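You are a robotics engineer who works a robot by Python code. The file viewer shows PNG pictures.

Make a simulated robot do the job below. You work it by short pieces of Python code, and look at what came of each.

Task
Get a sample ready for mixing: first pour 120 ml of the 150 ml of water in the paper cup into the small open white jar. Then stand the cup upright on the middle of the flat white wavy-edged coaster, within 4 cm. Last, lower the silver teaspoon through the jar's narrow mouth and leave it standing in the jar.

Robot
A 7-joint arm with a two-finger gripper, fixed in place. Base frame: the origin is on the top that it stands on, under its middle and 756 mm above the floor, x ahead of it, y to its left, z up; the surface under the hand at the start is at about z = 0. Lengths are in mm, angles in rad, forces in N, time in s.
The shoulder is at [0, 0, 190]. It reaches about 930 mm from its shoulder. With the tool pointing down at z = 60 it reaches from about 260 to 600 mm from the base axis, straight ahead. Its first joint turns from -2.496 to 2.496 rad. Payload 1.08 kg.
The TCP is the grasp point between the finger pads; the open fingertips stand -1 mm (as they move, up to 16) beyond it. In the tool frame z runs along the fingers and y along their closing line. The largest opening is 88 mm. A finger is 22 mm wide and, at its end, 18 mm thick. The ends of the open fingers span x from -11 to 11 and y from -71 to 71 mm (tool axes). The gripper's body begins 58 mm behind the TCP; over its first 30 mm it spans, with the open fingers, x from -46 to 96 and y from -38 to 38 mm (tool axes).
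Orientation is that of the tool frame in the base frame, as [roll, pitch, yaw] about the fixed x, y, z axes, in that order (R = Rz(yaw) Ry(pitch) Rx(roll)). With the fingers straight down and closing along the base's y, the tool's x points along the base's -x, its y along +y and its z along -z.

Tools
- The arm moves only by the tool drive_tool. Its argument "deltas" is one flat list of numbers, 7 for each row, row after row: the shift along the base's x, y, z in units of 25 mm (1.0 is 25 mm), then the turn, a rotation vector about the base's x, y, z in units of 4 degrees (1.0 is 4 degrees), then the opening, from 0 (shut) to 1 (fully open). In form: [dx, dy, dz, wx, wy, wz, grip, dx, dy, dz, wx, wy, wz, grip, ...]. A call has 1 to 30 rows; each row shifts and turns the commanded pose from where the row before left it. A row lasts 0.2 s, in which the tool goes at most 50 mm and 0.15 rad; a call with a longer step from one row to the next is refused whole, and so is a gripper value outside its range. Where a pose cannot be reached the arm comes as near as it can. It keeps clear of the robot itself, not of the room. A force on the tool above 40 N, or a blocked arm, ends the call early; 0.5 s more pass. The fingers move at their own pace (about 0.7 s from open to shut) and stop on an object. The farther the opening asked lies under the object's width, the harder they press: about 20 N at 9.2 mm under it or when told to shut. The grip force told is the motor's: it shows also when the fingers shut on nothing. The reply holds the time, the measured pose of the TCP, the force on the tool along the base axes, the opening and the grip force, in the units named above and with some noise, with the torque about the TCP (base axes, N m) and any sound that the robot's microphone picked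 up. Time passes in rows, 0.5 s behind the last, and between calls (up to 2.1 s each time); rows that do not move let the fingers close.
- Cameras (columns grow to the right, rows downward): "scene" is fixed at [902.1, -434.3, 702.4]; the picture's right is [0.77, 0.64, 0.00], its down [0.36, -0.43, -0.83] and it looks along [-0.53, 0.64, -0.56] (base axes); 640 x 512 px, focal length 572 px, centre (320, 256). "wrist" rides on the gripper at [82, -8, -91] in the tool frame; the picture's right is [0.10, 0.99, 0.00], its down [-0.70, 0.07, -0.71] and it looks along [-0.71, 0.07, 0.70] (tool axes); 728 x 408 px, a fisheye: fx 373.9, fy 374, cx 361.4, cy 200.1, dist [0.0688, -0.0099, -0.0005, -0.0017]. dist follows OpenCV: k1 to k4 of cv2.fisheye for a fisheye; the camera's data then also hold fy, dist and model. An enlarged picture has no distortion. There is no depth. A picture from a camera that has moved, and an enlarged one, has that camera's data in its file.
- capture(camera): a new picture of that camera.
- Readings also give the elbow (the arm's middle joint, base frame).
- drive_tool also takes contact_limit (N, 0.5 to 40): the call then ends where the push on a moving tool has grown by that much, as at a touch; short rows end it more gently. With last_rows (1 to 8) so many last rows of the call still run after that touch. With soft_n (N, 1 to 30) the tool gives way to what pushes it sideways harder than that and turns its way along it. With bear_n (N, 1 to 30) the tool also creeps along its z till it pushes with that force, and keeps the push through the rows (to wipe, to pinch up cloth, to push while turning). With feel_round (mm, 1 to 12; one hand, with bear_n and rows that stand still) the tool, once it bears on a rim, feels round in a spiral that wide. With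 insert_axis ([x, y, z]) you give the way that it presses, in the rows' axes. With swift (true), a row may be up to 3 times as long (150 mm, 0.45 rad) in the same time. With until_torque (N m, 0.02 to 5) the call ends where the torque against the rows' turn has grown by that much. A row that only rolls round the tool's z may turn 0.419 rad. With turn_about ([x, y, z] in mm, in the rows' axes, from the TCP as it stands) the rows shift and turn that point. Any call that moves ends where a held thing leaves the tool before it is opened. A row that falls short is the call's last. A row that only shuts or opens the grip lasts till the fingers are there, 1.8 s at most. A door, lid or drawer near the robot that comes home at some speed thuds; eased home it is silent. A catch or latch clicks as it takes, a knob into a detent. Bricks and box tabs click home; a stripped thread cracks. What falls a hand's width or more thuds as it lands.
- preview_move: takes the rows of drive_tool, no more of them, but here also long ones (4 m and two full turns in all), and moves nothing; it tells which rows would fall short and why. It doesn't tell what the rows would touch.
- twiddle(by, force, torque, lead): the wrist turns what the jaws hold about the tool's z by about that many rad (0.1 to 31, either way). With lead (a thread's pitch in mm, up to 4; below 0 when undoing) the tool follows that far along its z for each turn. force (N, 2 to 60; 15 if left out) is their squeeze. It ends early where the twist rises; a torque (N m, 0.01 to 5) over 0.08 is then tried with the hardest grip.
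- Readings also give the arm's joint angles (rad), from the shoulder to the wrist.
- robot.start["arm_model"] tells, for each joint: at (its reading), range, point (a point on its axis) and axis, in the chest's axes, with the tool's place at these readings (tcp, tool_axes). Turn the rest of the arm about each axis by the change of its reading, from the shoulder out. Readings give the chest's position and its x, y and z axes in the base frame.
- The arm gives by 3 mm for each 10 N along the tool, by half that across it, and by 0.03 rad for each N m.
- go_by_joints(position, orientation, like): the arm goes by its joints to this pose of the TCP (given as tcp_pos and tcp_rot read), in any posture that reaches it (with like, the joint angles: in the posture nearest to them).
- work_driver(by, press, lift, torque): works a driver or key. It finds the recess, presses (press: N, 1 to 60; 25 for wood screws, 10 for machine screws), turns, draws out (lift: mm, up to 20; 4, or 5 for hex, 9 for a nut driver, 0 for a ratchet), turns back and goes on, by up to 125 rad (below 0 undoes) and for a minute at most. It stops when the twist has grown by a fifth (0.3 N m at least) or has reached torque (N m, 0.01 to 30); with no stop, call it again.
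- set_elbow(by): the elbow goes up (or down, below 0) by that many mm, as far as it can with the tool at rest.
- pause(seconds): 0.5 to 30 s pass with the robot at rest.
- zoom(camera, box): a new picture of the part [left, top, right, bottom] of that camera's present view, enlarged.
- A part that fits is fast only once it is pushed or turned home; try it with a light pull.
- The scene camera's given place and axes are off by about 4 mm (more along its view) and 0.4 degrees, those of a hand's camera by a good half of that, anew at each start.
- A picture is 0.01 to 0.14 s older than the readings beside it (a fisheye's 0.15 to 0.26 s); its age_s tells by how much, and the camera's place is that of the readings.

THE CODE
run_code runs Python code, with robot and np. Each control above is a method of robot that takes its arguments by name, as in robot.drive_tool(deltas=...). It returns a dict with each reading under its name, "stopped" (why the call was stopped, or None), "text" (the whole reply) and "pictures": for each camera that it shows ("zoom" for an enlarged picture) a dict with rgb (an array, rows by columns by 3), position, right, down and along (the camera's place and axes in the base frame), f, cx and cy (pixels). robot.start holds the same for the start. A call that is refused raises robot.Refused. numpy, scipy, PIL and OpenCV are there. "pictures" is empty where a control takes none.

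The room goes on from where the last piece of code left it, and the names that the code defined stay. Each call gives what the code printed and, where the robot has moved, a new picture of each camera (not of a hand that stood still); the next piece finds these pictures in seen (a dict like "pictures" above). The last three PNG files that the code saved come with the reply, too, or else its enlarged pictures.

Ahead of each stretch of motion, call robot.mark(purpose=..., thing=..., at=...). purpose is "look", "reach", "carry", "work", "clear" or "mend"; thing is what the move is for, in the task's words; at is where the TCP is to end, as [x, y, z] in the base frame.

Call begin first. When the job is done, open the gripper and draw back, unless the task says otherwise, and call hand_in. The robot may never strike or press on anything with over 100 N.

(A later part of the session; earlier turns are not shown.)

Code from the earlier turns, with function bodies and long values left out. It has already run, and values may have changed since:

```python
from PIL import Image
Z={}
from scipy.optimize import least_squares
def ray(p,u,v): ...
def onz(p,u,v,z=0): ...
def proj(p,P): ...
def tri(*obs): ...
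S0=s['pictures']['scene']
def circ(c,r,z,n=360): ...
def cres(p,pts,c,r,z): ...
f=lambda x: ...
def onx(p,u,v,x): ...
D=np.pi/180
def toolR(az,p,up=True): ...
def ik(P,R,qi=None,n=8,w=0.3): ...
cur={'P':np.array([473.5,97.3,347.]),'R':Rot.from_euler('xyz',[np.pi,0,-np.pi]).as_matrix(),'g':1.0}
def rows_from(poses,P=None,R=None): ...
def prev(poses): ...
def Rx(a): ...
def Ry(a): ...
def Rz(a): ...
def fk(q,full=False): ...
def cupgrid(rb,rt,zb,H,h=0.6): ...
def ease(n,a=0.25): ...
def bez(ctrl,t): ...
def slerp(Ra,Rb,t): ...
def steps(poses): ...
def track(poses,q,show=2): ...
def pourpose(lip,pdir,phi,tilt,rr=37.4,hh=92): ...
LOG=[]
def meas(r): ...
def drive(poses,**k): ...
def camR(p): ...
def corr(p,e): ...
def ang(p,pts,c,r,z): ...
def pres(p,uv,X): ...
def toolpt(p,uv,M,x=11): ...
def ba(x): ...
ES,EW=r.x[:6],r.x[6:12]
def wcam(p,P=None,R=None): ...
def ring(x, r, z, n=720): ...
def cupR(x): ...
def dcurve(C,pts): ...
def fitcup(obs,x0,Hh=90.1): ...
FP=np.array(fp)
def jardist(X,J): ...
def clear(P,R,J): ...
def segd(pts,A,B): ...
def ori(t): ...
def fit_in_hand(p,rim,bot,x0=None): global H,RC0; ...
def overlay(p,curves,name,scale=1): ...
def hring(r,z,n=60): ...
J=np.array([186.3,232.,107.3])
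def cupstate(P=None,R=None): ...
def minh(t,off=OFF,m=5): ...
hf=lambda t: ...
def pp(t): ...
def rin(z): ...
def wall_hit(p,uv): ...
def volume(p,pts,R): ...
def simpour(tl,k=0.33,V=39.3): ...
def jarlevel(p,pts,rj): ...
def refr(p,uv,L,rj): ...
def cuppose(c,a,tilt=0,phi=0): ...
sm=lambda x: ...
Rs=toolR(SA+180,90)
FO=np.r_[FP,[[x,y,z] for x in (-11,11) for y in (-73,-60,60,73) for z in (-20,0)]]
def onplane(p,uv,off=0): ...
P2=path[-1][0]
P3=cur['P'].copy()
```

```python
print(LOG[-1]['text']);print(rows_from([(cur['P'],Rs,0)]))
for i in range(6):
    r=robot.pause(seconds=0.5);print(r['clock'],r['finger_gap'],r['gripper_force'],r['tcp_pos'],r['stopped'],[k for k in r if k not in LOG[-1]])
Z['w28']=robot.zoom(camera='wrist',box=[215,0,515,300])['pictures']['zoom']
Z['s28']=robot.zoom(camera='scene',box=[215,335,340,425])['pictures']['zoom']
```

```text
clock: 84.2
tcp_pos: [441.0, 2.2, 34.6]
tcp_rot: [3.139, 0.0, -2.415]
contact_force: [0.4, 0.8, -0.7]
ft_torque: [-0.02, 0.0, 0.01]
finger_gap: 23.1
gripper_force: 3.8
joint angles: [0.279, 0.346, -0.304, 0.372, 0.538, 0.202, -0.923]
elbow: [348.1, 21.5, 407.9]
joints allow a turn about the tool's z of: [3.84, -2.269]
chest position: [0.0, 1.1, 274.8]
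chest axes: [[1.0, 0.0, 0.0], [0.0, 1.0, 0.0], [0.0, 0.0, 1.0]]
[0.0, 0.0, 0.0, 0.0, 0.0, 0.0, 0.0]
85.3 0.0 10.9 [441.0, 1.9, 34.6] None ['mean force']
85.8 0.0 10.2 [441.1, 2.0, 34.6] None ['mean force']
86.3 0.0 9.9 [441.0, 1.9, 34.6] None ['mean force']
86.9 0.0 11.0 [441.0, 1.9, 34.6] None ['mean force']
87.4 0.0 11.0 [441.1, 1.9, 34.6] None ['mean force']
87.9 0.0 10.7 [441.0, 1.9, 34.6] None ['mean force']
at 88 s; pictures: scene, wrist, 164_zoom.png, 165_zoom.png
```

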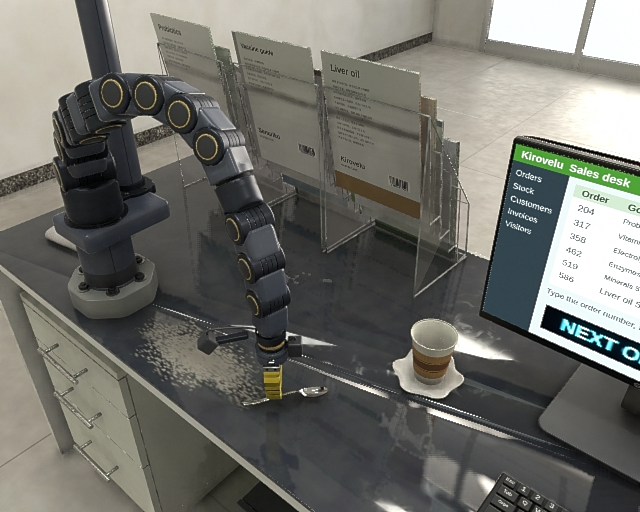

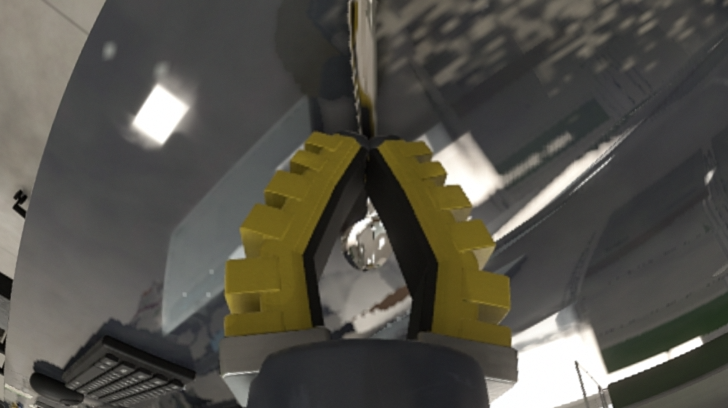

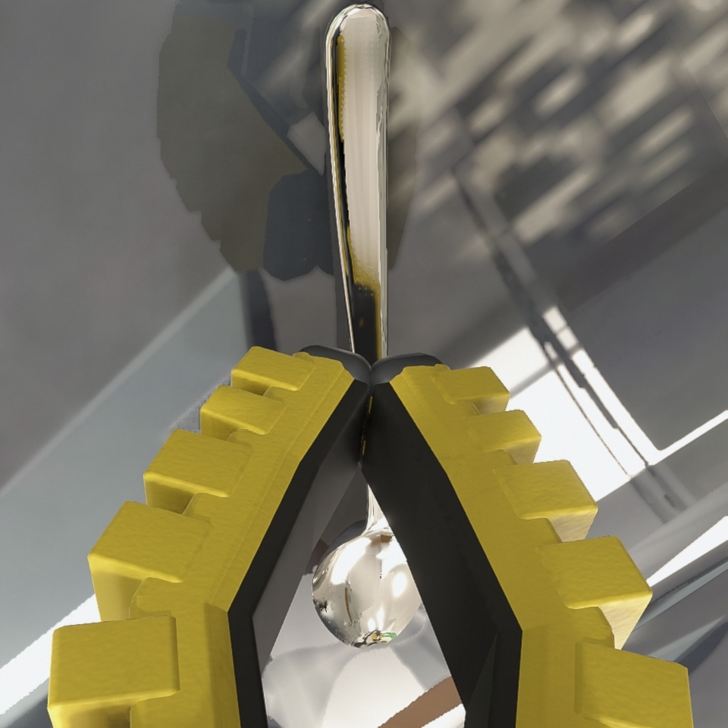

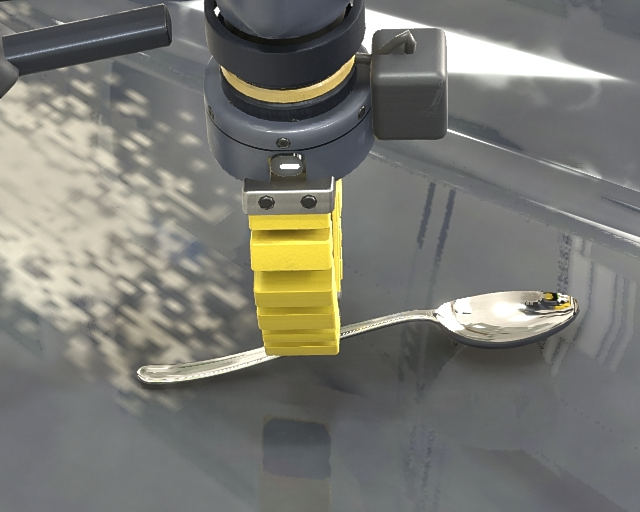

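```python
w28=wcam(Z['w28']);s28=corr(Z['s28'],ES);SP={}
for n,a,b in (('end',(137,373),(359,4)),('neck',(437,316),(377,530)),('tip',(579,307),(374,647))):
    X,e=tri((s28,*a),(w28,*b));SP[n]=X;print(n,X,np.round(e,1),'tool',Rs.T@(X-cur['P']))
w27=wcam(Z['w27'])
pts=[]
for p,a,b,z in ((w28,(326,45),(390,45),2),(w28,(330,170),(388,170),2.5),(w27,(293,5),(394,5),3),(w27,(298,200),(379,200),6),(w27,(308,400),(361,400),11),(w27,(312,590),(346,590),13)):
    A,B=onz(p,*a,z),onz(p,*b,z);pts.append((A+B)/2);print(Rs.T@((A+B)/2-cur['P']),np.linalg.norm(A-B))
pts=np.array(pts);dd=np.polyfit(pts[:,0],pts[:,1],1);print(np.degrees(np.arctan(dd[0])),np.polyval(dd,pts[:,0])-pts[:,1]);print(onz(w28,359,4,2.5))
```

```text
end [407.159 -37.662   2.927] [0.5 0.5] tool [52.846 -6.737 32.573]
neck [468.018  34.747  11.734] [0.7 0.7] tool [-40.762   6.841  23.766]
tip [498.54   68.118  10.018] [0.9 0.9] tool [-85.751  11.453  25.482]
[47.138 -6.112 33.5  ] 8.917150752754559
[29.937 -4.132 33.   ] 8.947696692713315
[27.901 -5.137 32.5  ] 8.64645527693571
[10.893 -3.874 29.5  ] 7.491514493058199
[-8.541 -2.318 24.5  ] 5.278092705459159
[-33.626  -0.509  22.5  ] 3.771198184532372
45.52532316316421 [ 0.144 -1.038  0.588  0.407  0.043 -0.145]
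[407.457 -37.1     2.5  ]
at 88 s; pictures: none, as the robot has not moved
```

```python
A,B=onz(w28,349,340,6),onz(w28,386,340,6);print(Rs.T@((A+B)/2-cur['P']),np.linalg.norm(A-B))
m=(A+B)/2;SA=41.7+7.8;uS=np.array([np.cos(SA*D),np.sin(SA*D),0])
P4=m+uS*(53-(m-SP['end'])@uS);print(Rs.T@(P4-cur['P']))
P0=cur['P'].copy();R0=Rs;Rs=toolR(SA+180,90)
path=[]
for i,z in enumerate([34.8,32.5,28.5,24,19.8,16.8,15.4,14.9,14.9,14.9]):
    k=sm((i+1)/4);P=P0+(P4-P0)*k;P[2]=z;path.append((P,slerp(R0,Rs,k),14/88))
P4=path[-1][0];print(steps(path))
robot.mark(purpose='mend',thing='silver teaspoon',at=[float(x) for x in P4])
r=drive(path)
Z['w29']=robot.zoom(camera='wrist',box=[275,80,455,220])['pictures']['zoom']
Z['s29']=robot.zoom(camera='scene',box=[215,345,340,435])['pictures']['zoom']
```

```text
[ 1.515  0.427 29.5  ] 6.5371715535225166
[ 0.354  0.586 29.5  ]
(np.float64(4.5), np.float64(0.047))
t 89.9 stop None P [440.2   3.   15. ] err [-1.28   0.275  0.1  ] [0.09  0.194 0.037] F [-1.8, 0.4, 3.0] T [0.01, 0.04, 0.01] gap 16.0 4.3 q [ 0.284  0.365 -0.3    0.365  0.503  0.19  -1.035]
['mean force: [-0.54, 0.62, 2.73]', "joints allow a turn about the tool's z of: [4.014, -2.094]"]
at 90 s; pictures: scene, wrist, 168_zoom.png, 169_zoom.png
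```

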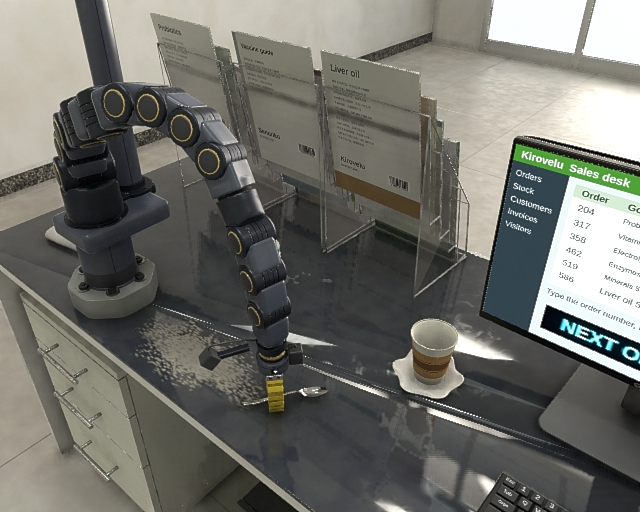

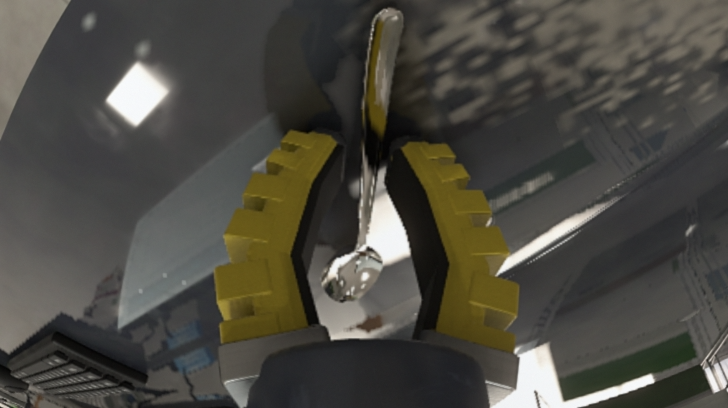

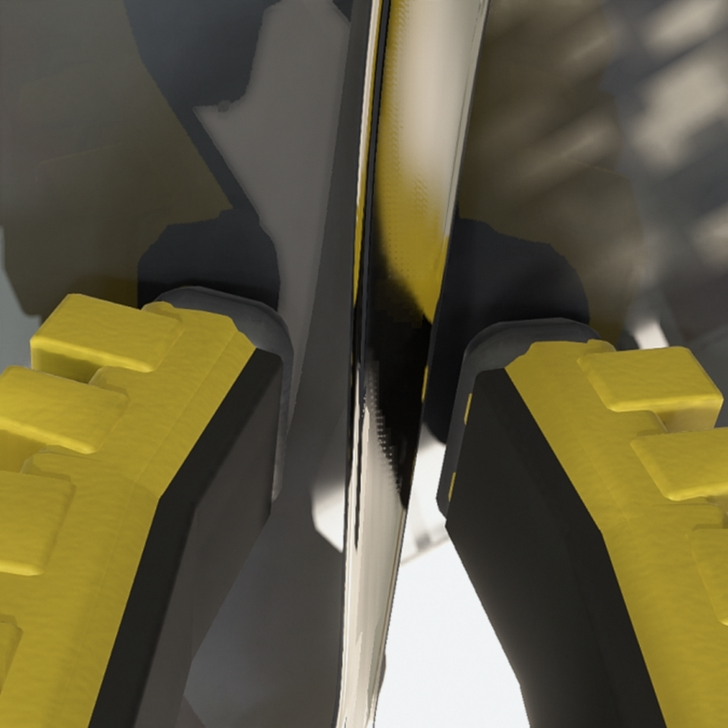

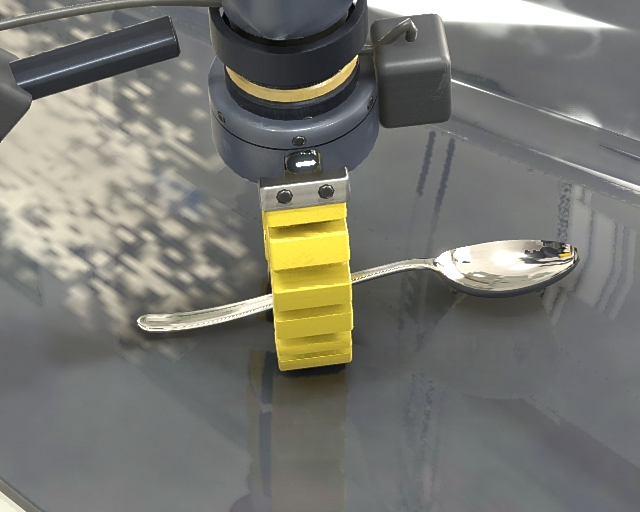

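```python
r=drive([(P4,Rs,0),(P4+[0,0,0.6],Rs,0)])
for i in range(5):
    r=robot.pause(seconds=0.5);print(r['clock'],r['finger_gap'],r['gripper_force'],r['tcp_pos'],r['mean force'])
Z['w30']=robot.zoom(camera='wrist',box=[275,80,455,220])['pictures']['zoom']
Z['s30']=robot.zoom(camera='scene',box=[215,345,340,435])['pictures']['zoom']
```

```text
t 95.3 stop None P [440.6   2.8  15. ] err [-0.88   0.075 -0.5  ] [0.016 0.107 0.037] F [0.5, 0.6, 3.9] T [-0.04, 0.02, 0.02] gap 5.1 8.8 q [ 0.284  0.365 -0.3    0.365  0.501  0.19  -1.035]
["joints allow a turn about the tool's z of: [4.014, -2.094]"]
95.8 5.1 8.8 [440.6, 2.8, 15.0] [-0.2, -0.53, 3.19]
96.3 5.1 9.3 [440.6, 2.8, 15.0] [-0.48, -0.21, 3.15]
96.8 5.1 8.9 [440.6, 2.8, 15.0] [0.34, -0.46, 3.3]
97.3 5.1 8.8 [440.5, 2.8, 15.0] [-0.2, -0.52, 3.01]
97.9 5.1 8.7 [440.5, 2.8, 15.0] [0.13, -0.09, 3.01]
at 98 s; pictures: scene, wrist, 177_zoom.png, 178_zoom.png
```

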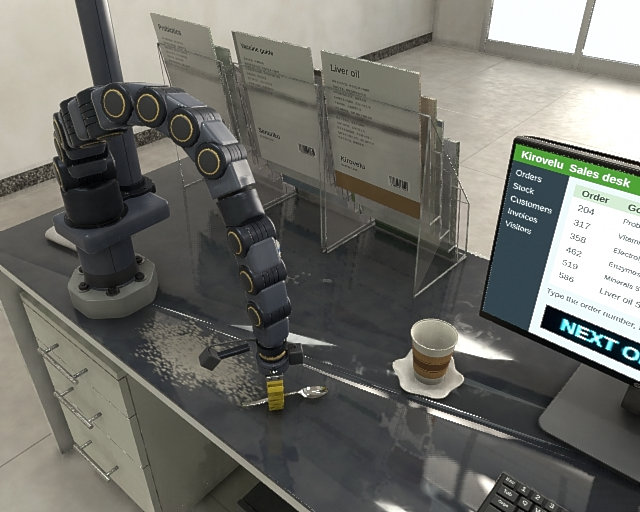

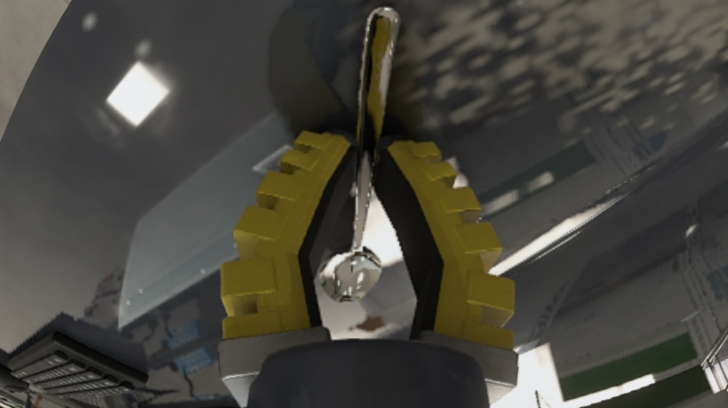

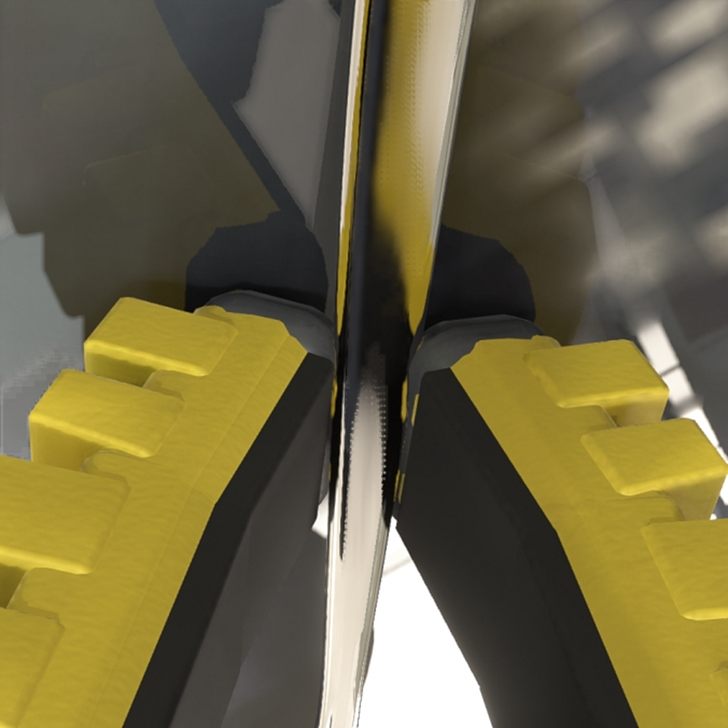

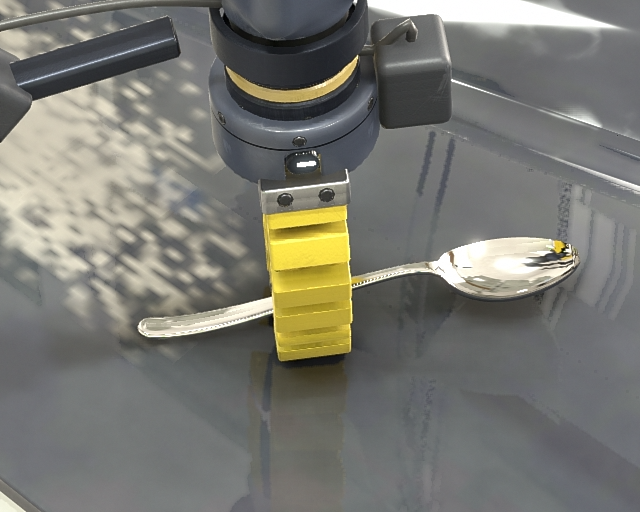

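```python
P3=cur['P'].copy()
robot.mark(purpose='carry',thing='silver teaspoon',at=[195.,228.,125.])
r=drive([(P3+[0,0,d],Rs,0) for d in (1.2,2.5,4,6,7.5)])
for i in range(5):
    r=robot.pause(seconds=0.5);print(r['clock'],r['finger_gap'],r['gripper_force'],r['tcp_pos'],r['mean force'])
Z['w31']=robot.zoom(camera='wrist',box=[275,80,455,220])['pictures']['zoom']
Z['s31']=robot.zoom(camera='scene',box=[215,345,340,435])['pictures']['zoom']
```

```text
t 99.1 stop None P [440.7   3.5  22.2] err [-0.78   0.775 -0.8  ] [0.09  0.194 0.037] F [0.3, 0.2, -0.3] T [-0.03, 0.02, 0.0] gap 3.4 8.3 q [ 0.274  0.358 -0.295  0.368  0.508  0.194 -1.045]
["joints allow a turn about the tool's z of: [4.014, -2.094]"]
99.6 3.4 8.7 [440.7, 3.4, 22.1] [0.41, -0.21, -0.17]
100.1 3.4 8.9 [440.7, 3.4, 22.1] [-0.17, -0.35, -0.11]
100.6 3.4 9.0 [440.7, 3.4, 22.1] [-0.21, 0.5, 0.25]
101.2 3.4 8.5 [440.7, 3.4, 22.1] [-0.09, -0.08, 0.04]
101.7 3.4 8.4 [440.8, 3.4, 22.1] [0.14, -0.08, -0.33]
at 102 s; pictures: scene, wrist, 186_zoom.png, 187_zoom.png
```

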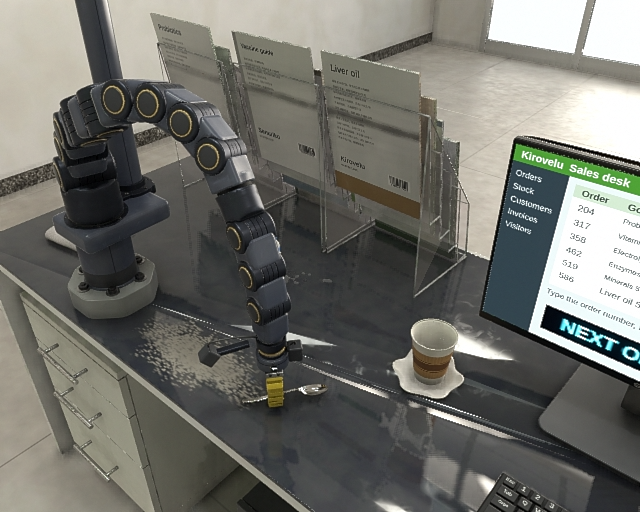

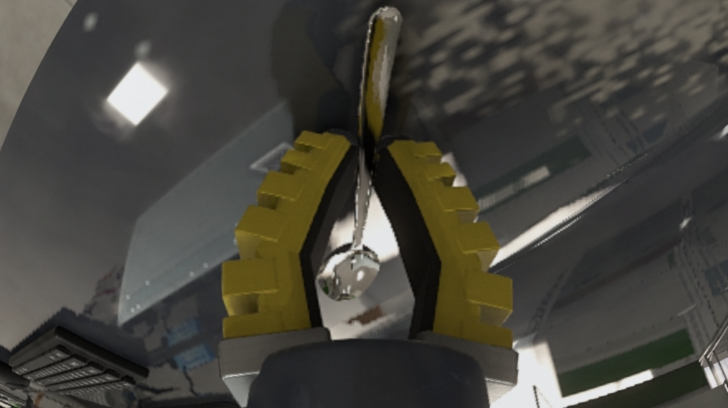

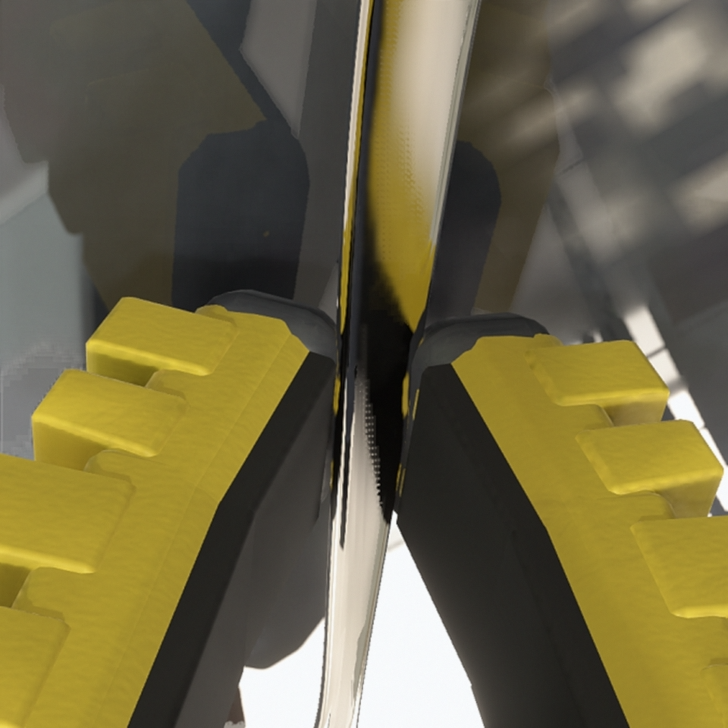

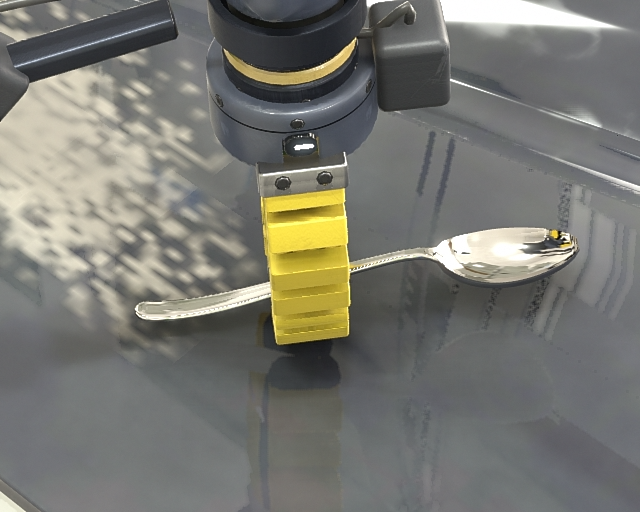

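```python
Z['w32']=robot.zoom(camera='wrist',box=[205,0,525,320])['pictures']['zoom']
wf=wcam(seen['wrist']);s31=corr(Z['s31'],ES);ST={}
for n,a,b in (('end',(135,310),(387,6)),('neck',(437,255),(357,249)),('tip',(579,246),(341,301))):
    X,e=tri((s31,*a),(wf,*b));ST[n]=Rs.T@(X-cur['P']);print(n,X,np.round(e,1),'tool',ST[n])
AI=150;Ri=toolR(AI,2)
mid=(ST['tip']+ST['neck'])/2
Pi=J-Ri@mid;Pi[2]=J[2]+14-(Ri@ST['tip'])[2]
Pd=Pi.copy();Pd[2]=J[2]+14.5
P0,R0=cur['P'].copy(),cur['R'].copy()
path=[(bez([P0,P0+[0,10,110],Pi+[110,-90,15],Pi],t),slerp(R0,Ri,sm(t*1.05)*0.5+0.5*t),0) for t in ease(28,0.28)]
qq=track(path+[(Pd,Ri,0)],cur['q'],4)
SPTS=np.array([ST['tip']+(ST['neck']-ST['tip'])*k+[0,y,z] for k in (0,.3,.6,1) for y in (-14,0,14) for z in (0,9)])
print('spoon z min',[round((SPTS@R.T+P)[:,2].min()) for P,R,_ in path]);mc=min(jardist(np.r_[SPTS,FP]@R.T+P,J) for P,R,_ in path)
pv=prev(path+[(Pd,Ri,0)])['text'];print(steps(path),mc,pv,Pi,Pd)
if pv=='every row is in reach' and mc>9 and steps(path)[1]<0.15 and min((SPTS@R.T+P)[:,2].min() for P,R,_ in path)>3:
    robot.mark(purpose='carry',thing='silver teaspoon',at=[float(x) for x in Pd])
    r=drive(path)
    Z['w33']=robot.zoom(camera='wrist',box=[205,40,525,360])['pictures']['zoom']
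    Z['s33']=robot.zoom(camera='scene',box=[200,150,350,295])['pictures']['zoom']
```

```text
end [407.058 -37.989   8.459] [0.4 0.4] tool [53.314 -0.267 14.541]
neck [468.261  34.583  16.74 ] [0.8 0.8] tool [-41.619   0.326   6.26 ]
tip [500.074  65.896  16.867] [0.6 0.6] tool [-86.09   -3.528   6.133]
0 [441.   3.  23.] 0.0 [ 0.28   0.358 -0.296  0.367  0.502  0.195 -1.039]
4 [440.   6.  45.] 0.0 [ 0.296  0.347 -0.311  0.347  0.456  0.25  -0.926]
8 [417.  30. 101.] 0.0 [ 0.292  0.348 -0.304  0.272  0.353  0.436 -0.589]
12 [371.  74. 152.] 0.0 [ 0.21   0.38  -0.239  0.207  0.373  0.621 -0.218]
16 [310. 129. 188.] 2.6 [-0.097  0.38  -0.014  0.254  0.398  0.681  0.09 ]
20 [243. 188. 207.] 0.0 [-0.195  0.365  0.04   0.345  0.589  0.654  0.294]
24 [196. 227. 208.] 0.0 [-0.275  0.357  0.061  0.411  0.702  0.605  0.305]
28 [191. 231. 122.] 0.0 [-0.301  0.451  0.061  0.374  0.717  0.581  0.212]
spoon z min [8, 9, 12, 17, 25, 33, 43, 51, 59, 66, 72, 77, 83, 88, 93, 98, 103, 107, 112, 116, 119, 121, 122, 122, 121, 121, 121, 121]
(np.float64(23.1), np.float64(0.126)) 13.685904529677487 every row is in reach [190.534 231.405 207.552] [190.534 231.405 121.8  ]
t 107.3 stop None P [189.8 231.4 206.4] err [-0.734 -0.005 -1.152] [-0.129 -0.116 -0.024] F [-0.6, 0.1, -0.9] T [0.0, 0.06, -0.01] gap 3.4 8.3 q [-0.216  0.356 -0.026  0.421  0.819  0.609  0.269]
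["joints allow a turn about the tool's z of: [2.618, -3.491]"]
at 107 s; pictures: scene, wrist, 189_zoom.png, 192_zoom.png, 193_zoom.png
```

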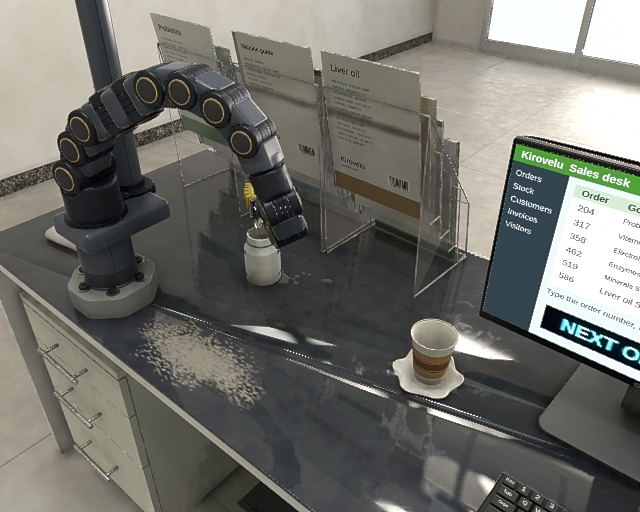

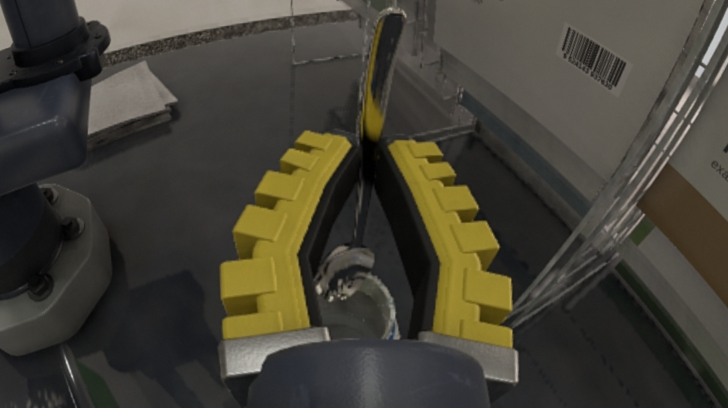

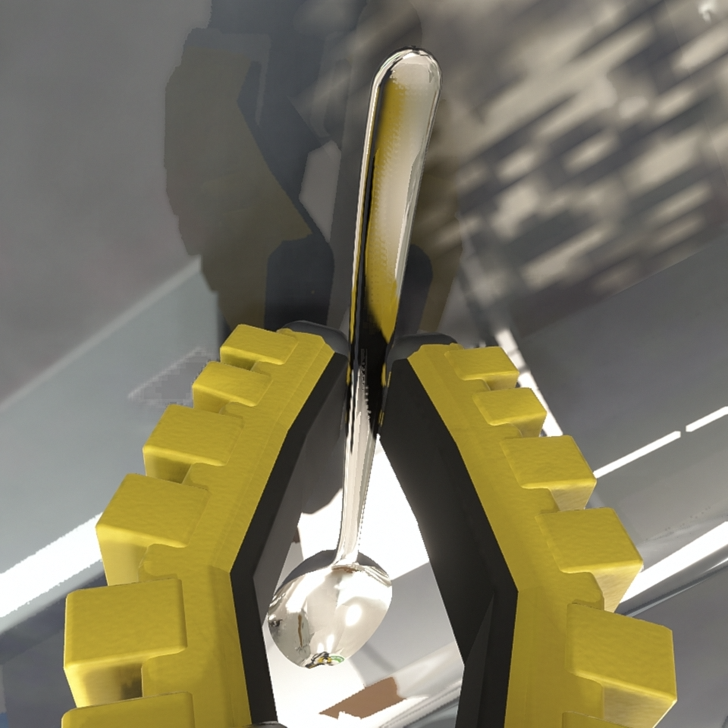

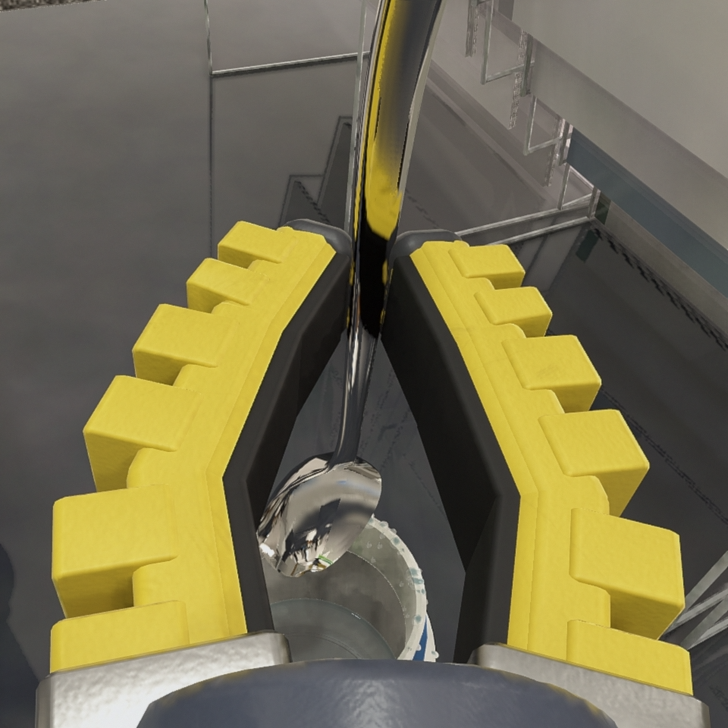

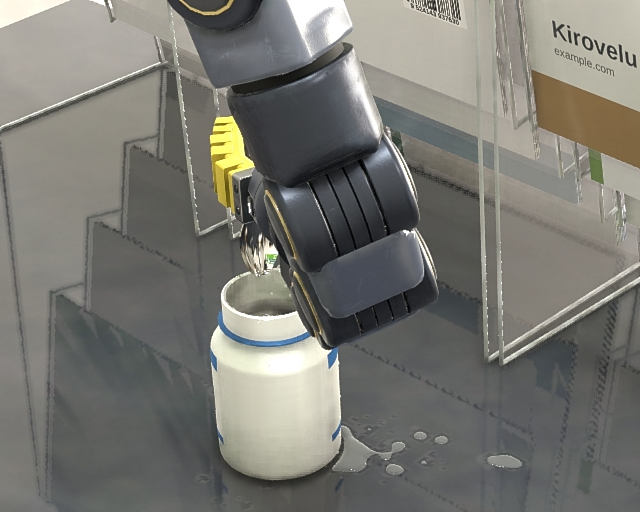

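```python
w33=wcam(Z['w33']);s33=corr(Z['s33'],ES)
Jw=least_squares(lambda x:cres(w33,[(375,517),(400,540),(418,572),(427,610),(422,640)],x,27.8,J[2]),J[:2]).x
tip,e=tri((s33,258,276),(w33,300,577));print('jar',Jw,'tip',tip,e,Ri.T@(tip-cur['P']))
for uv in ((256,537),(382,485)):print(toolpt(w33,uv,(cur['P'],Ri),-63))
yb=np.mean([toolpt(w33,uv,(cur['P'],Ri),-63)[1] for uv in ((256,537),(382,485))]);yj=(Ri.T@(np.r_[Jw,J[2]]-cur['P']))[1];print(yb,yj)
sh=np.clip(yj-yb,-6,6)*Ri[:,1]
P0=cur['P'].copy();Pd=P0+sh;Pd[2]=J[2]+15.5
path=[]
for i,t in enumerate(ease(15,0.42)):
    P=P0+sh*sm((i+1)/4);P[2]=P0[2]+(Pd[2]-P0[2])*t;path.append((P,Ri,0))
pv=prev(path)['text'];print(steps(path),pv,jardist(FP@Ri.T+Pd,J))
if pv=='every row is in reach' and np.linalg.norm((tip+sh-J)[:2])<9:
    robot.mark(purpose='carry',thing='silver teaspoon',at=[float(x) for x in Pd])
    r=drive(path,contact_limit=3)
    Z['w34']=robot.zoom(camera='wrist',box=[205,0,525,320])['pictures']['zoom']
    Z['s34']=robot.zoom(camera='scene',box=[215,190,335,295])['pictures']['zoom']
```

```text
jar [186.558 233.158] tip [184.883 226.905 120.222] [np.float64(0.6852006545160966), np.float64(0.685200654516151)] [-87.184  -6.722   5.69 ]
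[-63.    -16.536   0.76 ]
[-63.     11.116  16.69 ]
-2.709861457684097 -0.4690950262749965
(np.float64(9.7), np.float64(0.0)) every row is in reach 9.482245521359788
t 111.7 stop None P [190.4 234.4 122.4] err [-1.254  1.055 -0.4  ] [-0.182 -0.284 -0.023] F [0.2, -0.5, -0.1] T [-0.02, -0.03, 0.01] gap 3.4 8.4 q [-0.227  0.449 -0.021  0.375  0.806  0.581  0.206]
["joints allow a turn about the tool's z of: [2.793, -3.142]"]
at 112 s; pictures: scene, wrist, 197_zoom.png, 198_zoom.png
```

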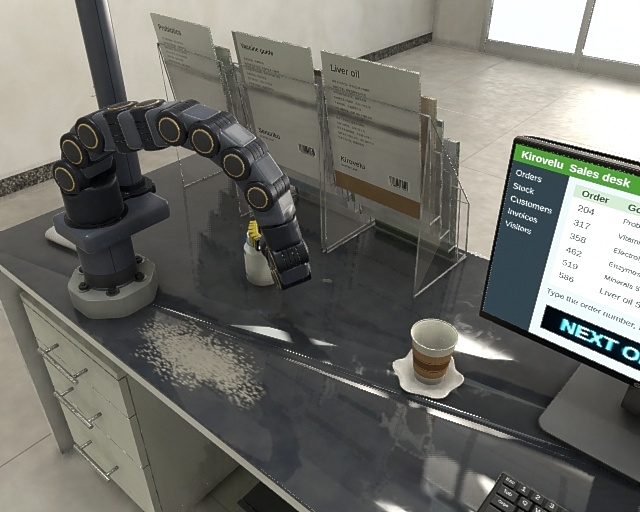

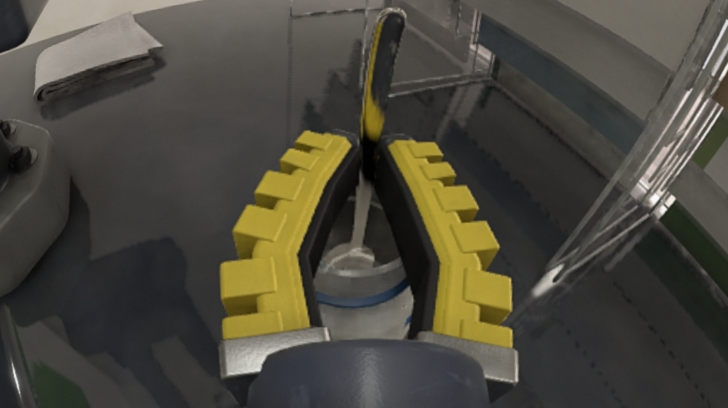

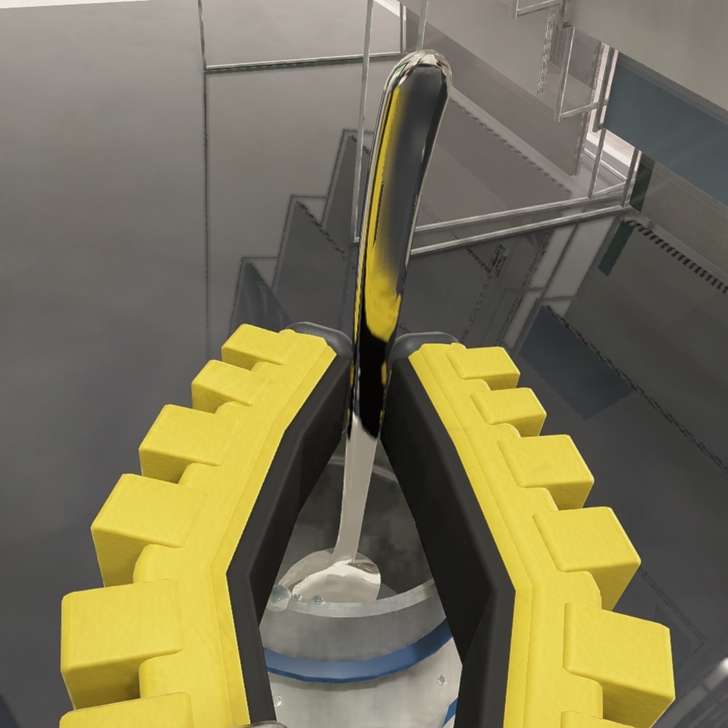

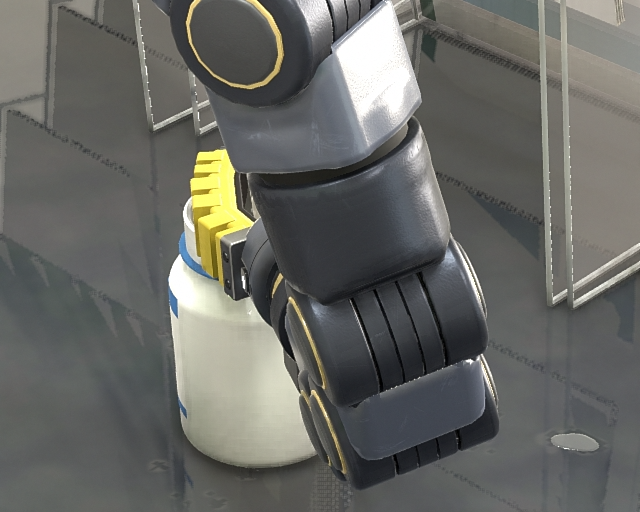

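```python
P0=cur['P'].copy();Pe=P0+np.array([105,-15,105]);Re=toolR(150,14)
path=[(P0,Ri,g) for g in (11/88,11/88,0.4,0.75,1.0)]+[(bez([P0,P0-35*Ri[:,2]+[0,0,45],Pe],t),slerp(Ri,Re,t),1.0) for t in ease(12,0.4)]
pv=prev(path)['text'];print(steps(path),pv,min(jardist(FO@R.T+P,J) for P,R,_ in path))
if pv=='every row is in reach':
    robot.mark(purpose='clear',thing='silver teaspoon',at=[float(x) for x in Pe])
    r=drive(path)
    Z['w35']=robot.zoom(camera='wrist',box=[170,30,410,270])['pictures']['zoom']
    Z['s35']=robot.zoom(camera='scene',box=[215,195,335,300])['pictures']['zoom']
    Z['s36']=robot.zoom(camera='scene',box=[365,295,495,410])['pictures']['zoom']
```

```text
(np.float64(22.6), np.float64(0.029)) every row is in reach 9.482245521359788
t 116.2 stop None P [295.  218.3 227.1] err [-1.654 -0.045 -0.7  ] [ 0.03  -0.047  0.259] F [0.1, -0.3, 0.5] T [0.01, 0.01, 0.0] gap 87.9 0.0 q [-0.15   0.37  -0.01   0.286  0.757  0.674  0.571]
["joints allow a turn about the tool's z of: [2.269, -3.491]"]
at 116 s; pictures: scene, wrist, 202_zoom.png, 203_zoom.png, 204_zoom.png
```

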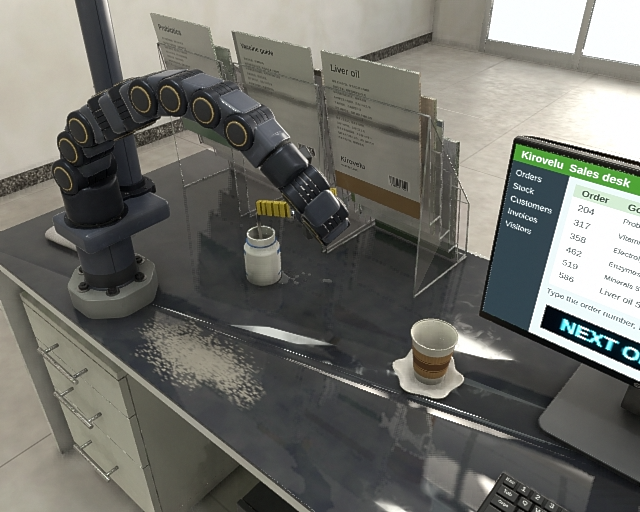

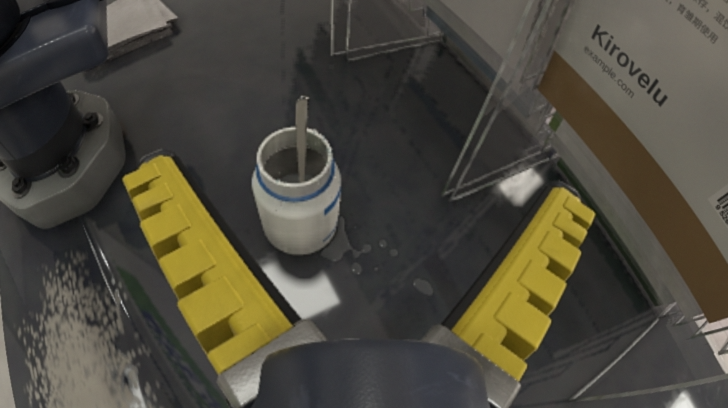

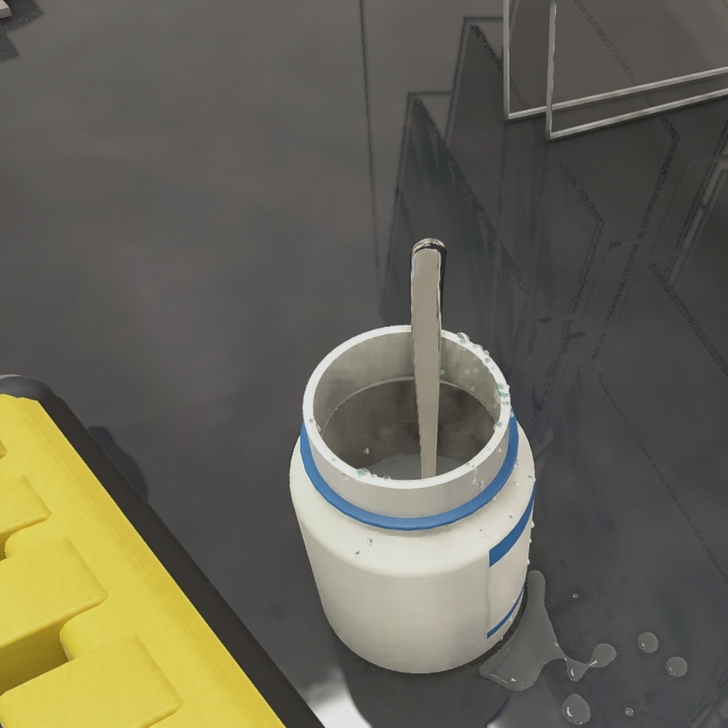

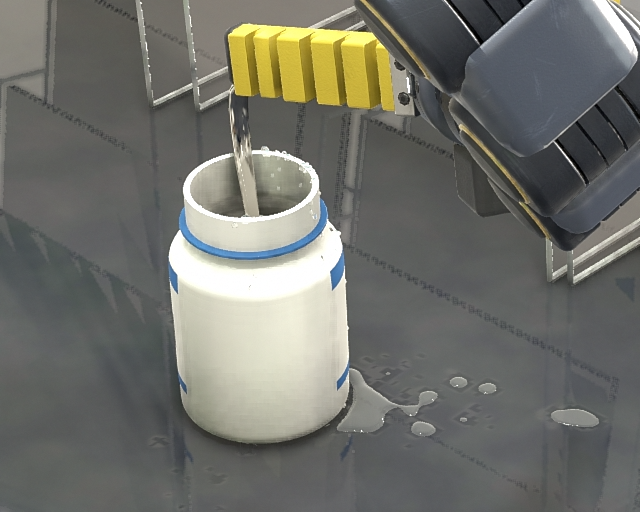

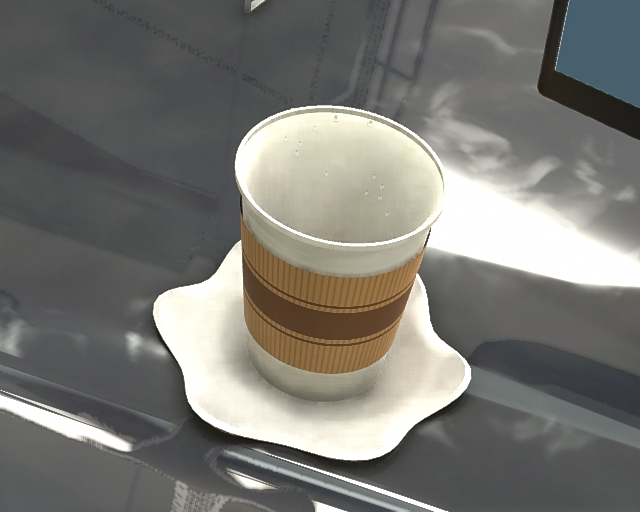

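```python
Z['w37']=robot.zoom(camera='wrist',box=[230,70,470,310])['pictures']['zoom']
w35=wcam(Z['w35'])
print('jar',least_squares(lambda x:cres(w35,[(303,407),(325,355),(400,326),(470,342),(511,400),(480,462),(405,488),(335,467)],x[:2],x[2],J[2]),[186,232,28]).x)
a=robot.capture(camera='scene')['pictures']['scene']['rgb']
Image.fromarray(np.hstack([S0['rgb'],a])).save('cmp.png');Image.fromarray(Z['w37']['rgb']).save('w37.png')
```

```text
jar [188.476 231.649  27.707]
at 116 s; pictures: cmp.png, w37.png
```

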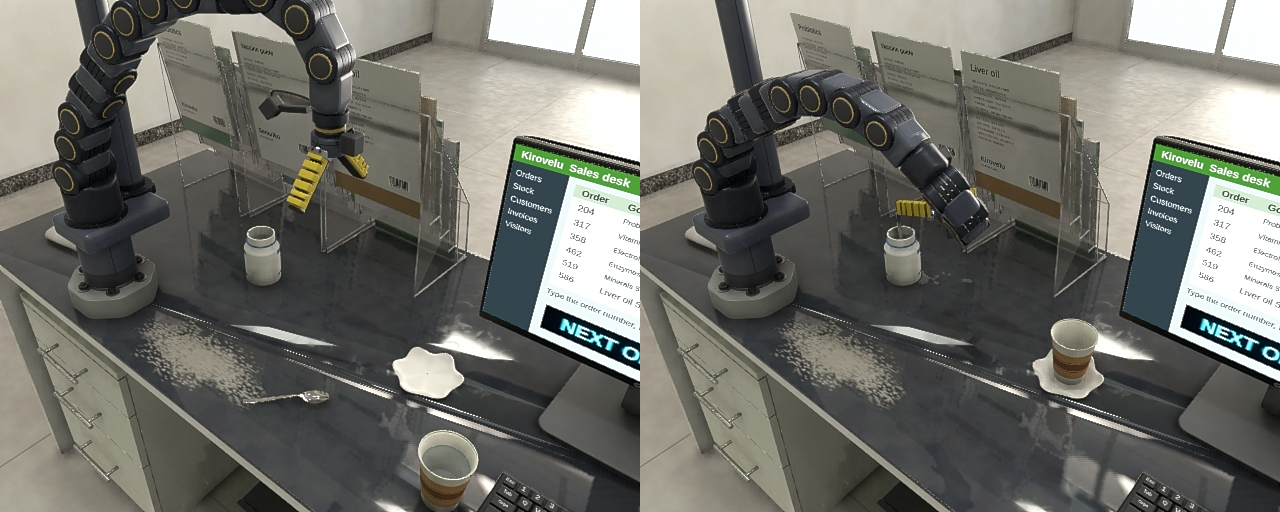

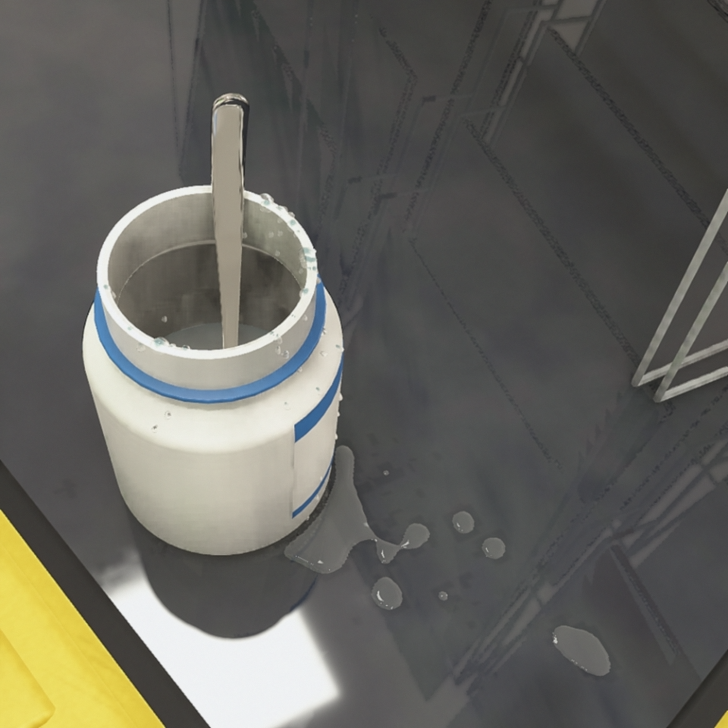

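Request:
hand_in()

```text
Handed in.
```

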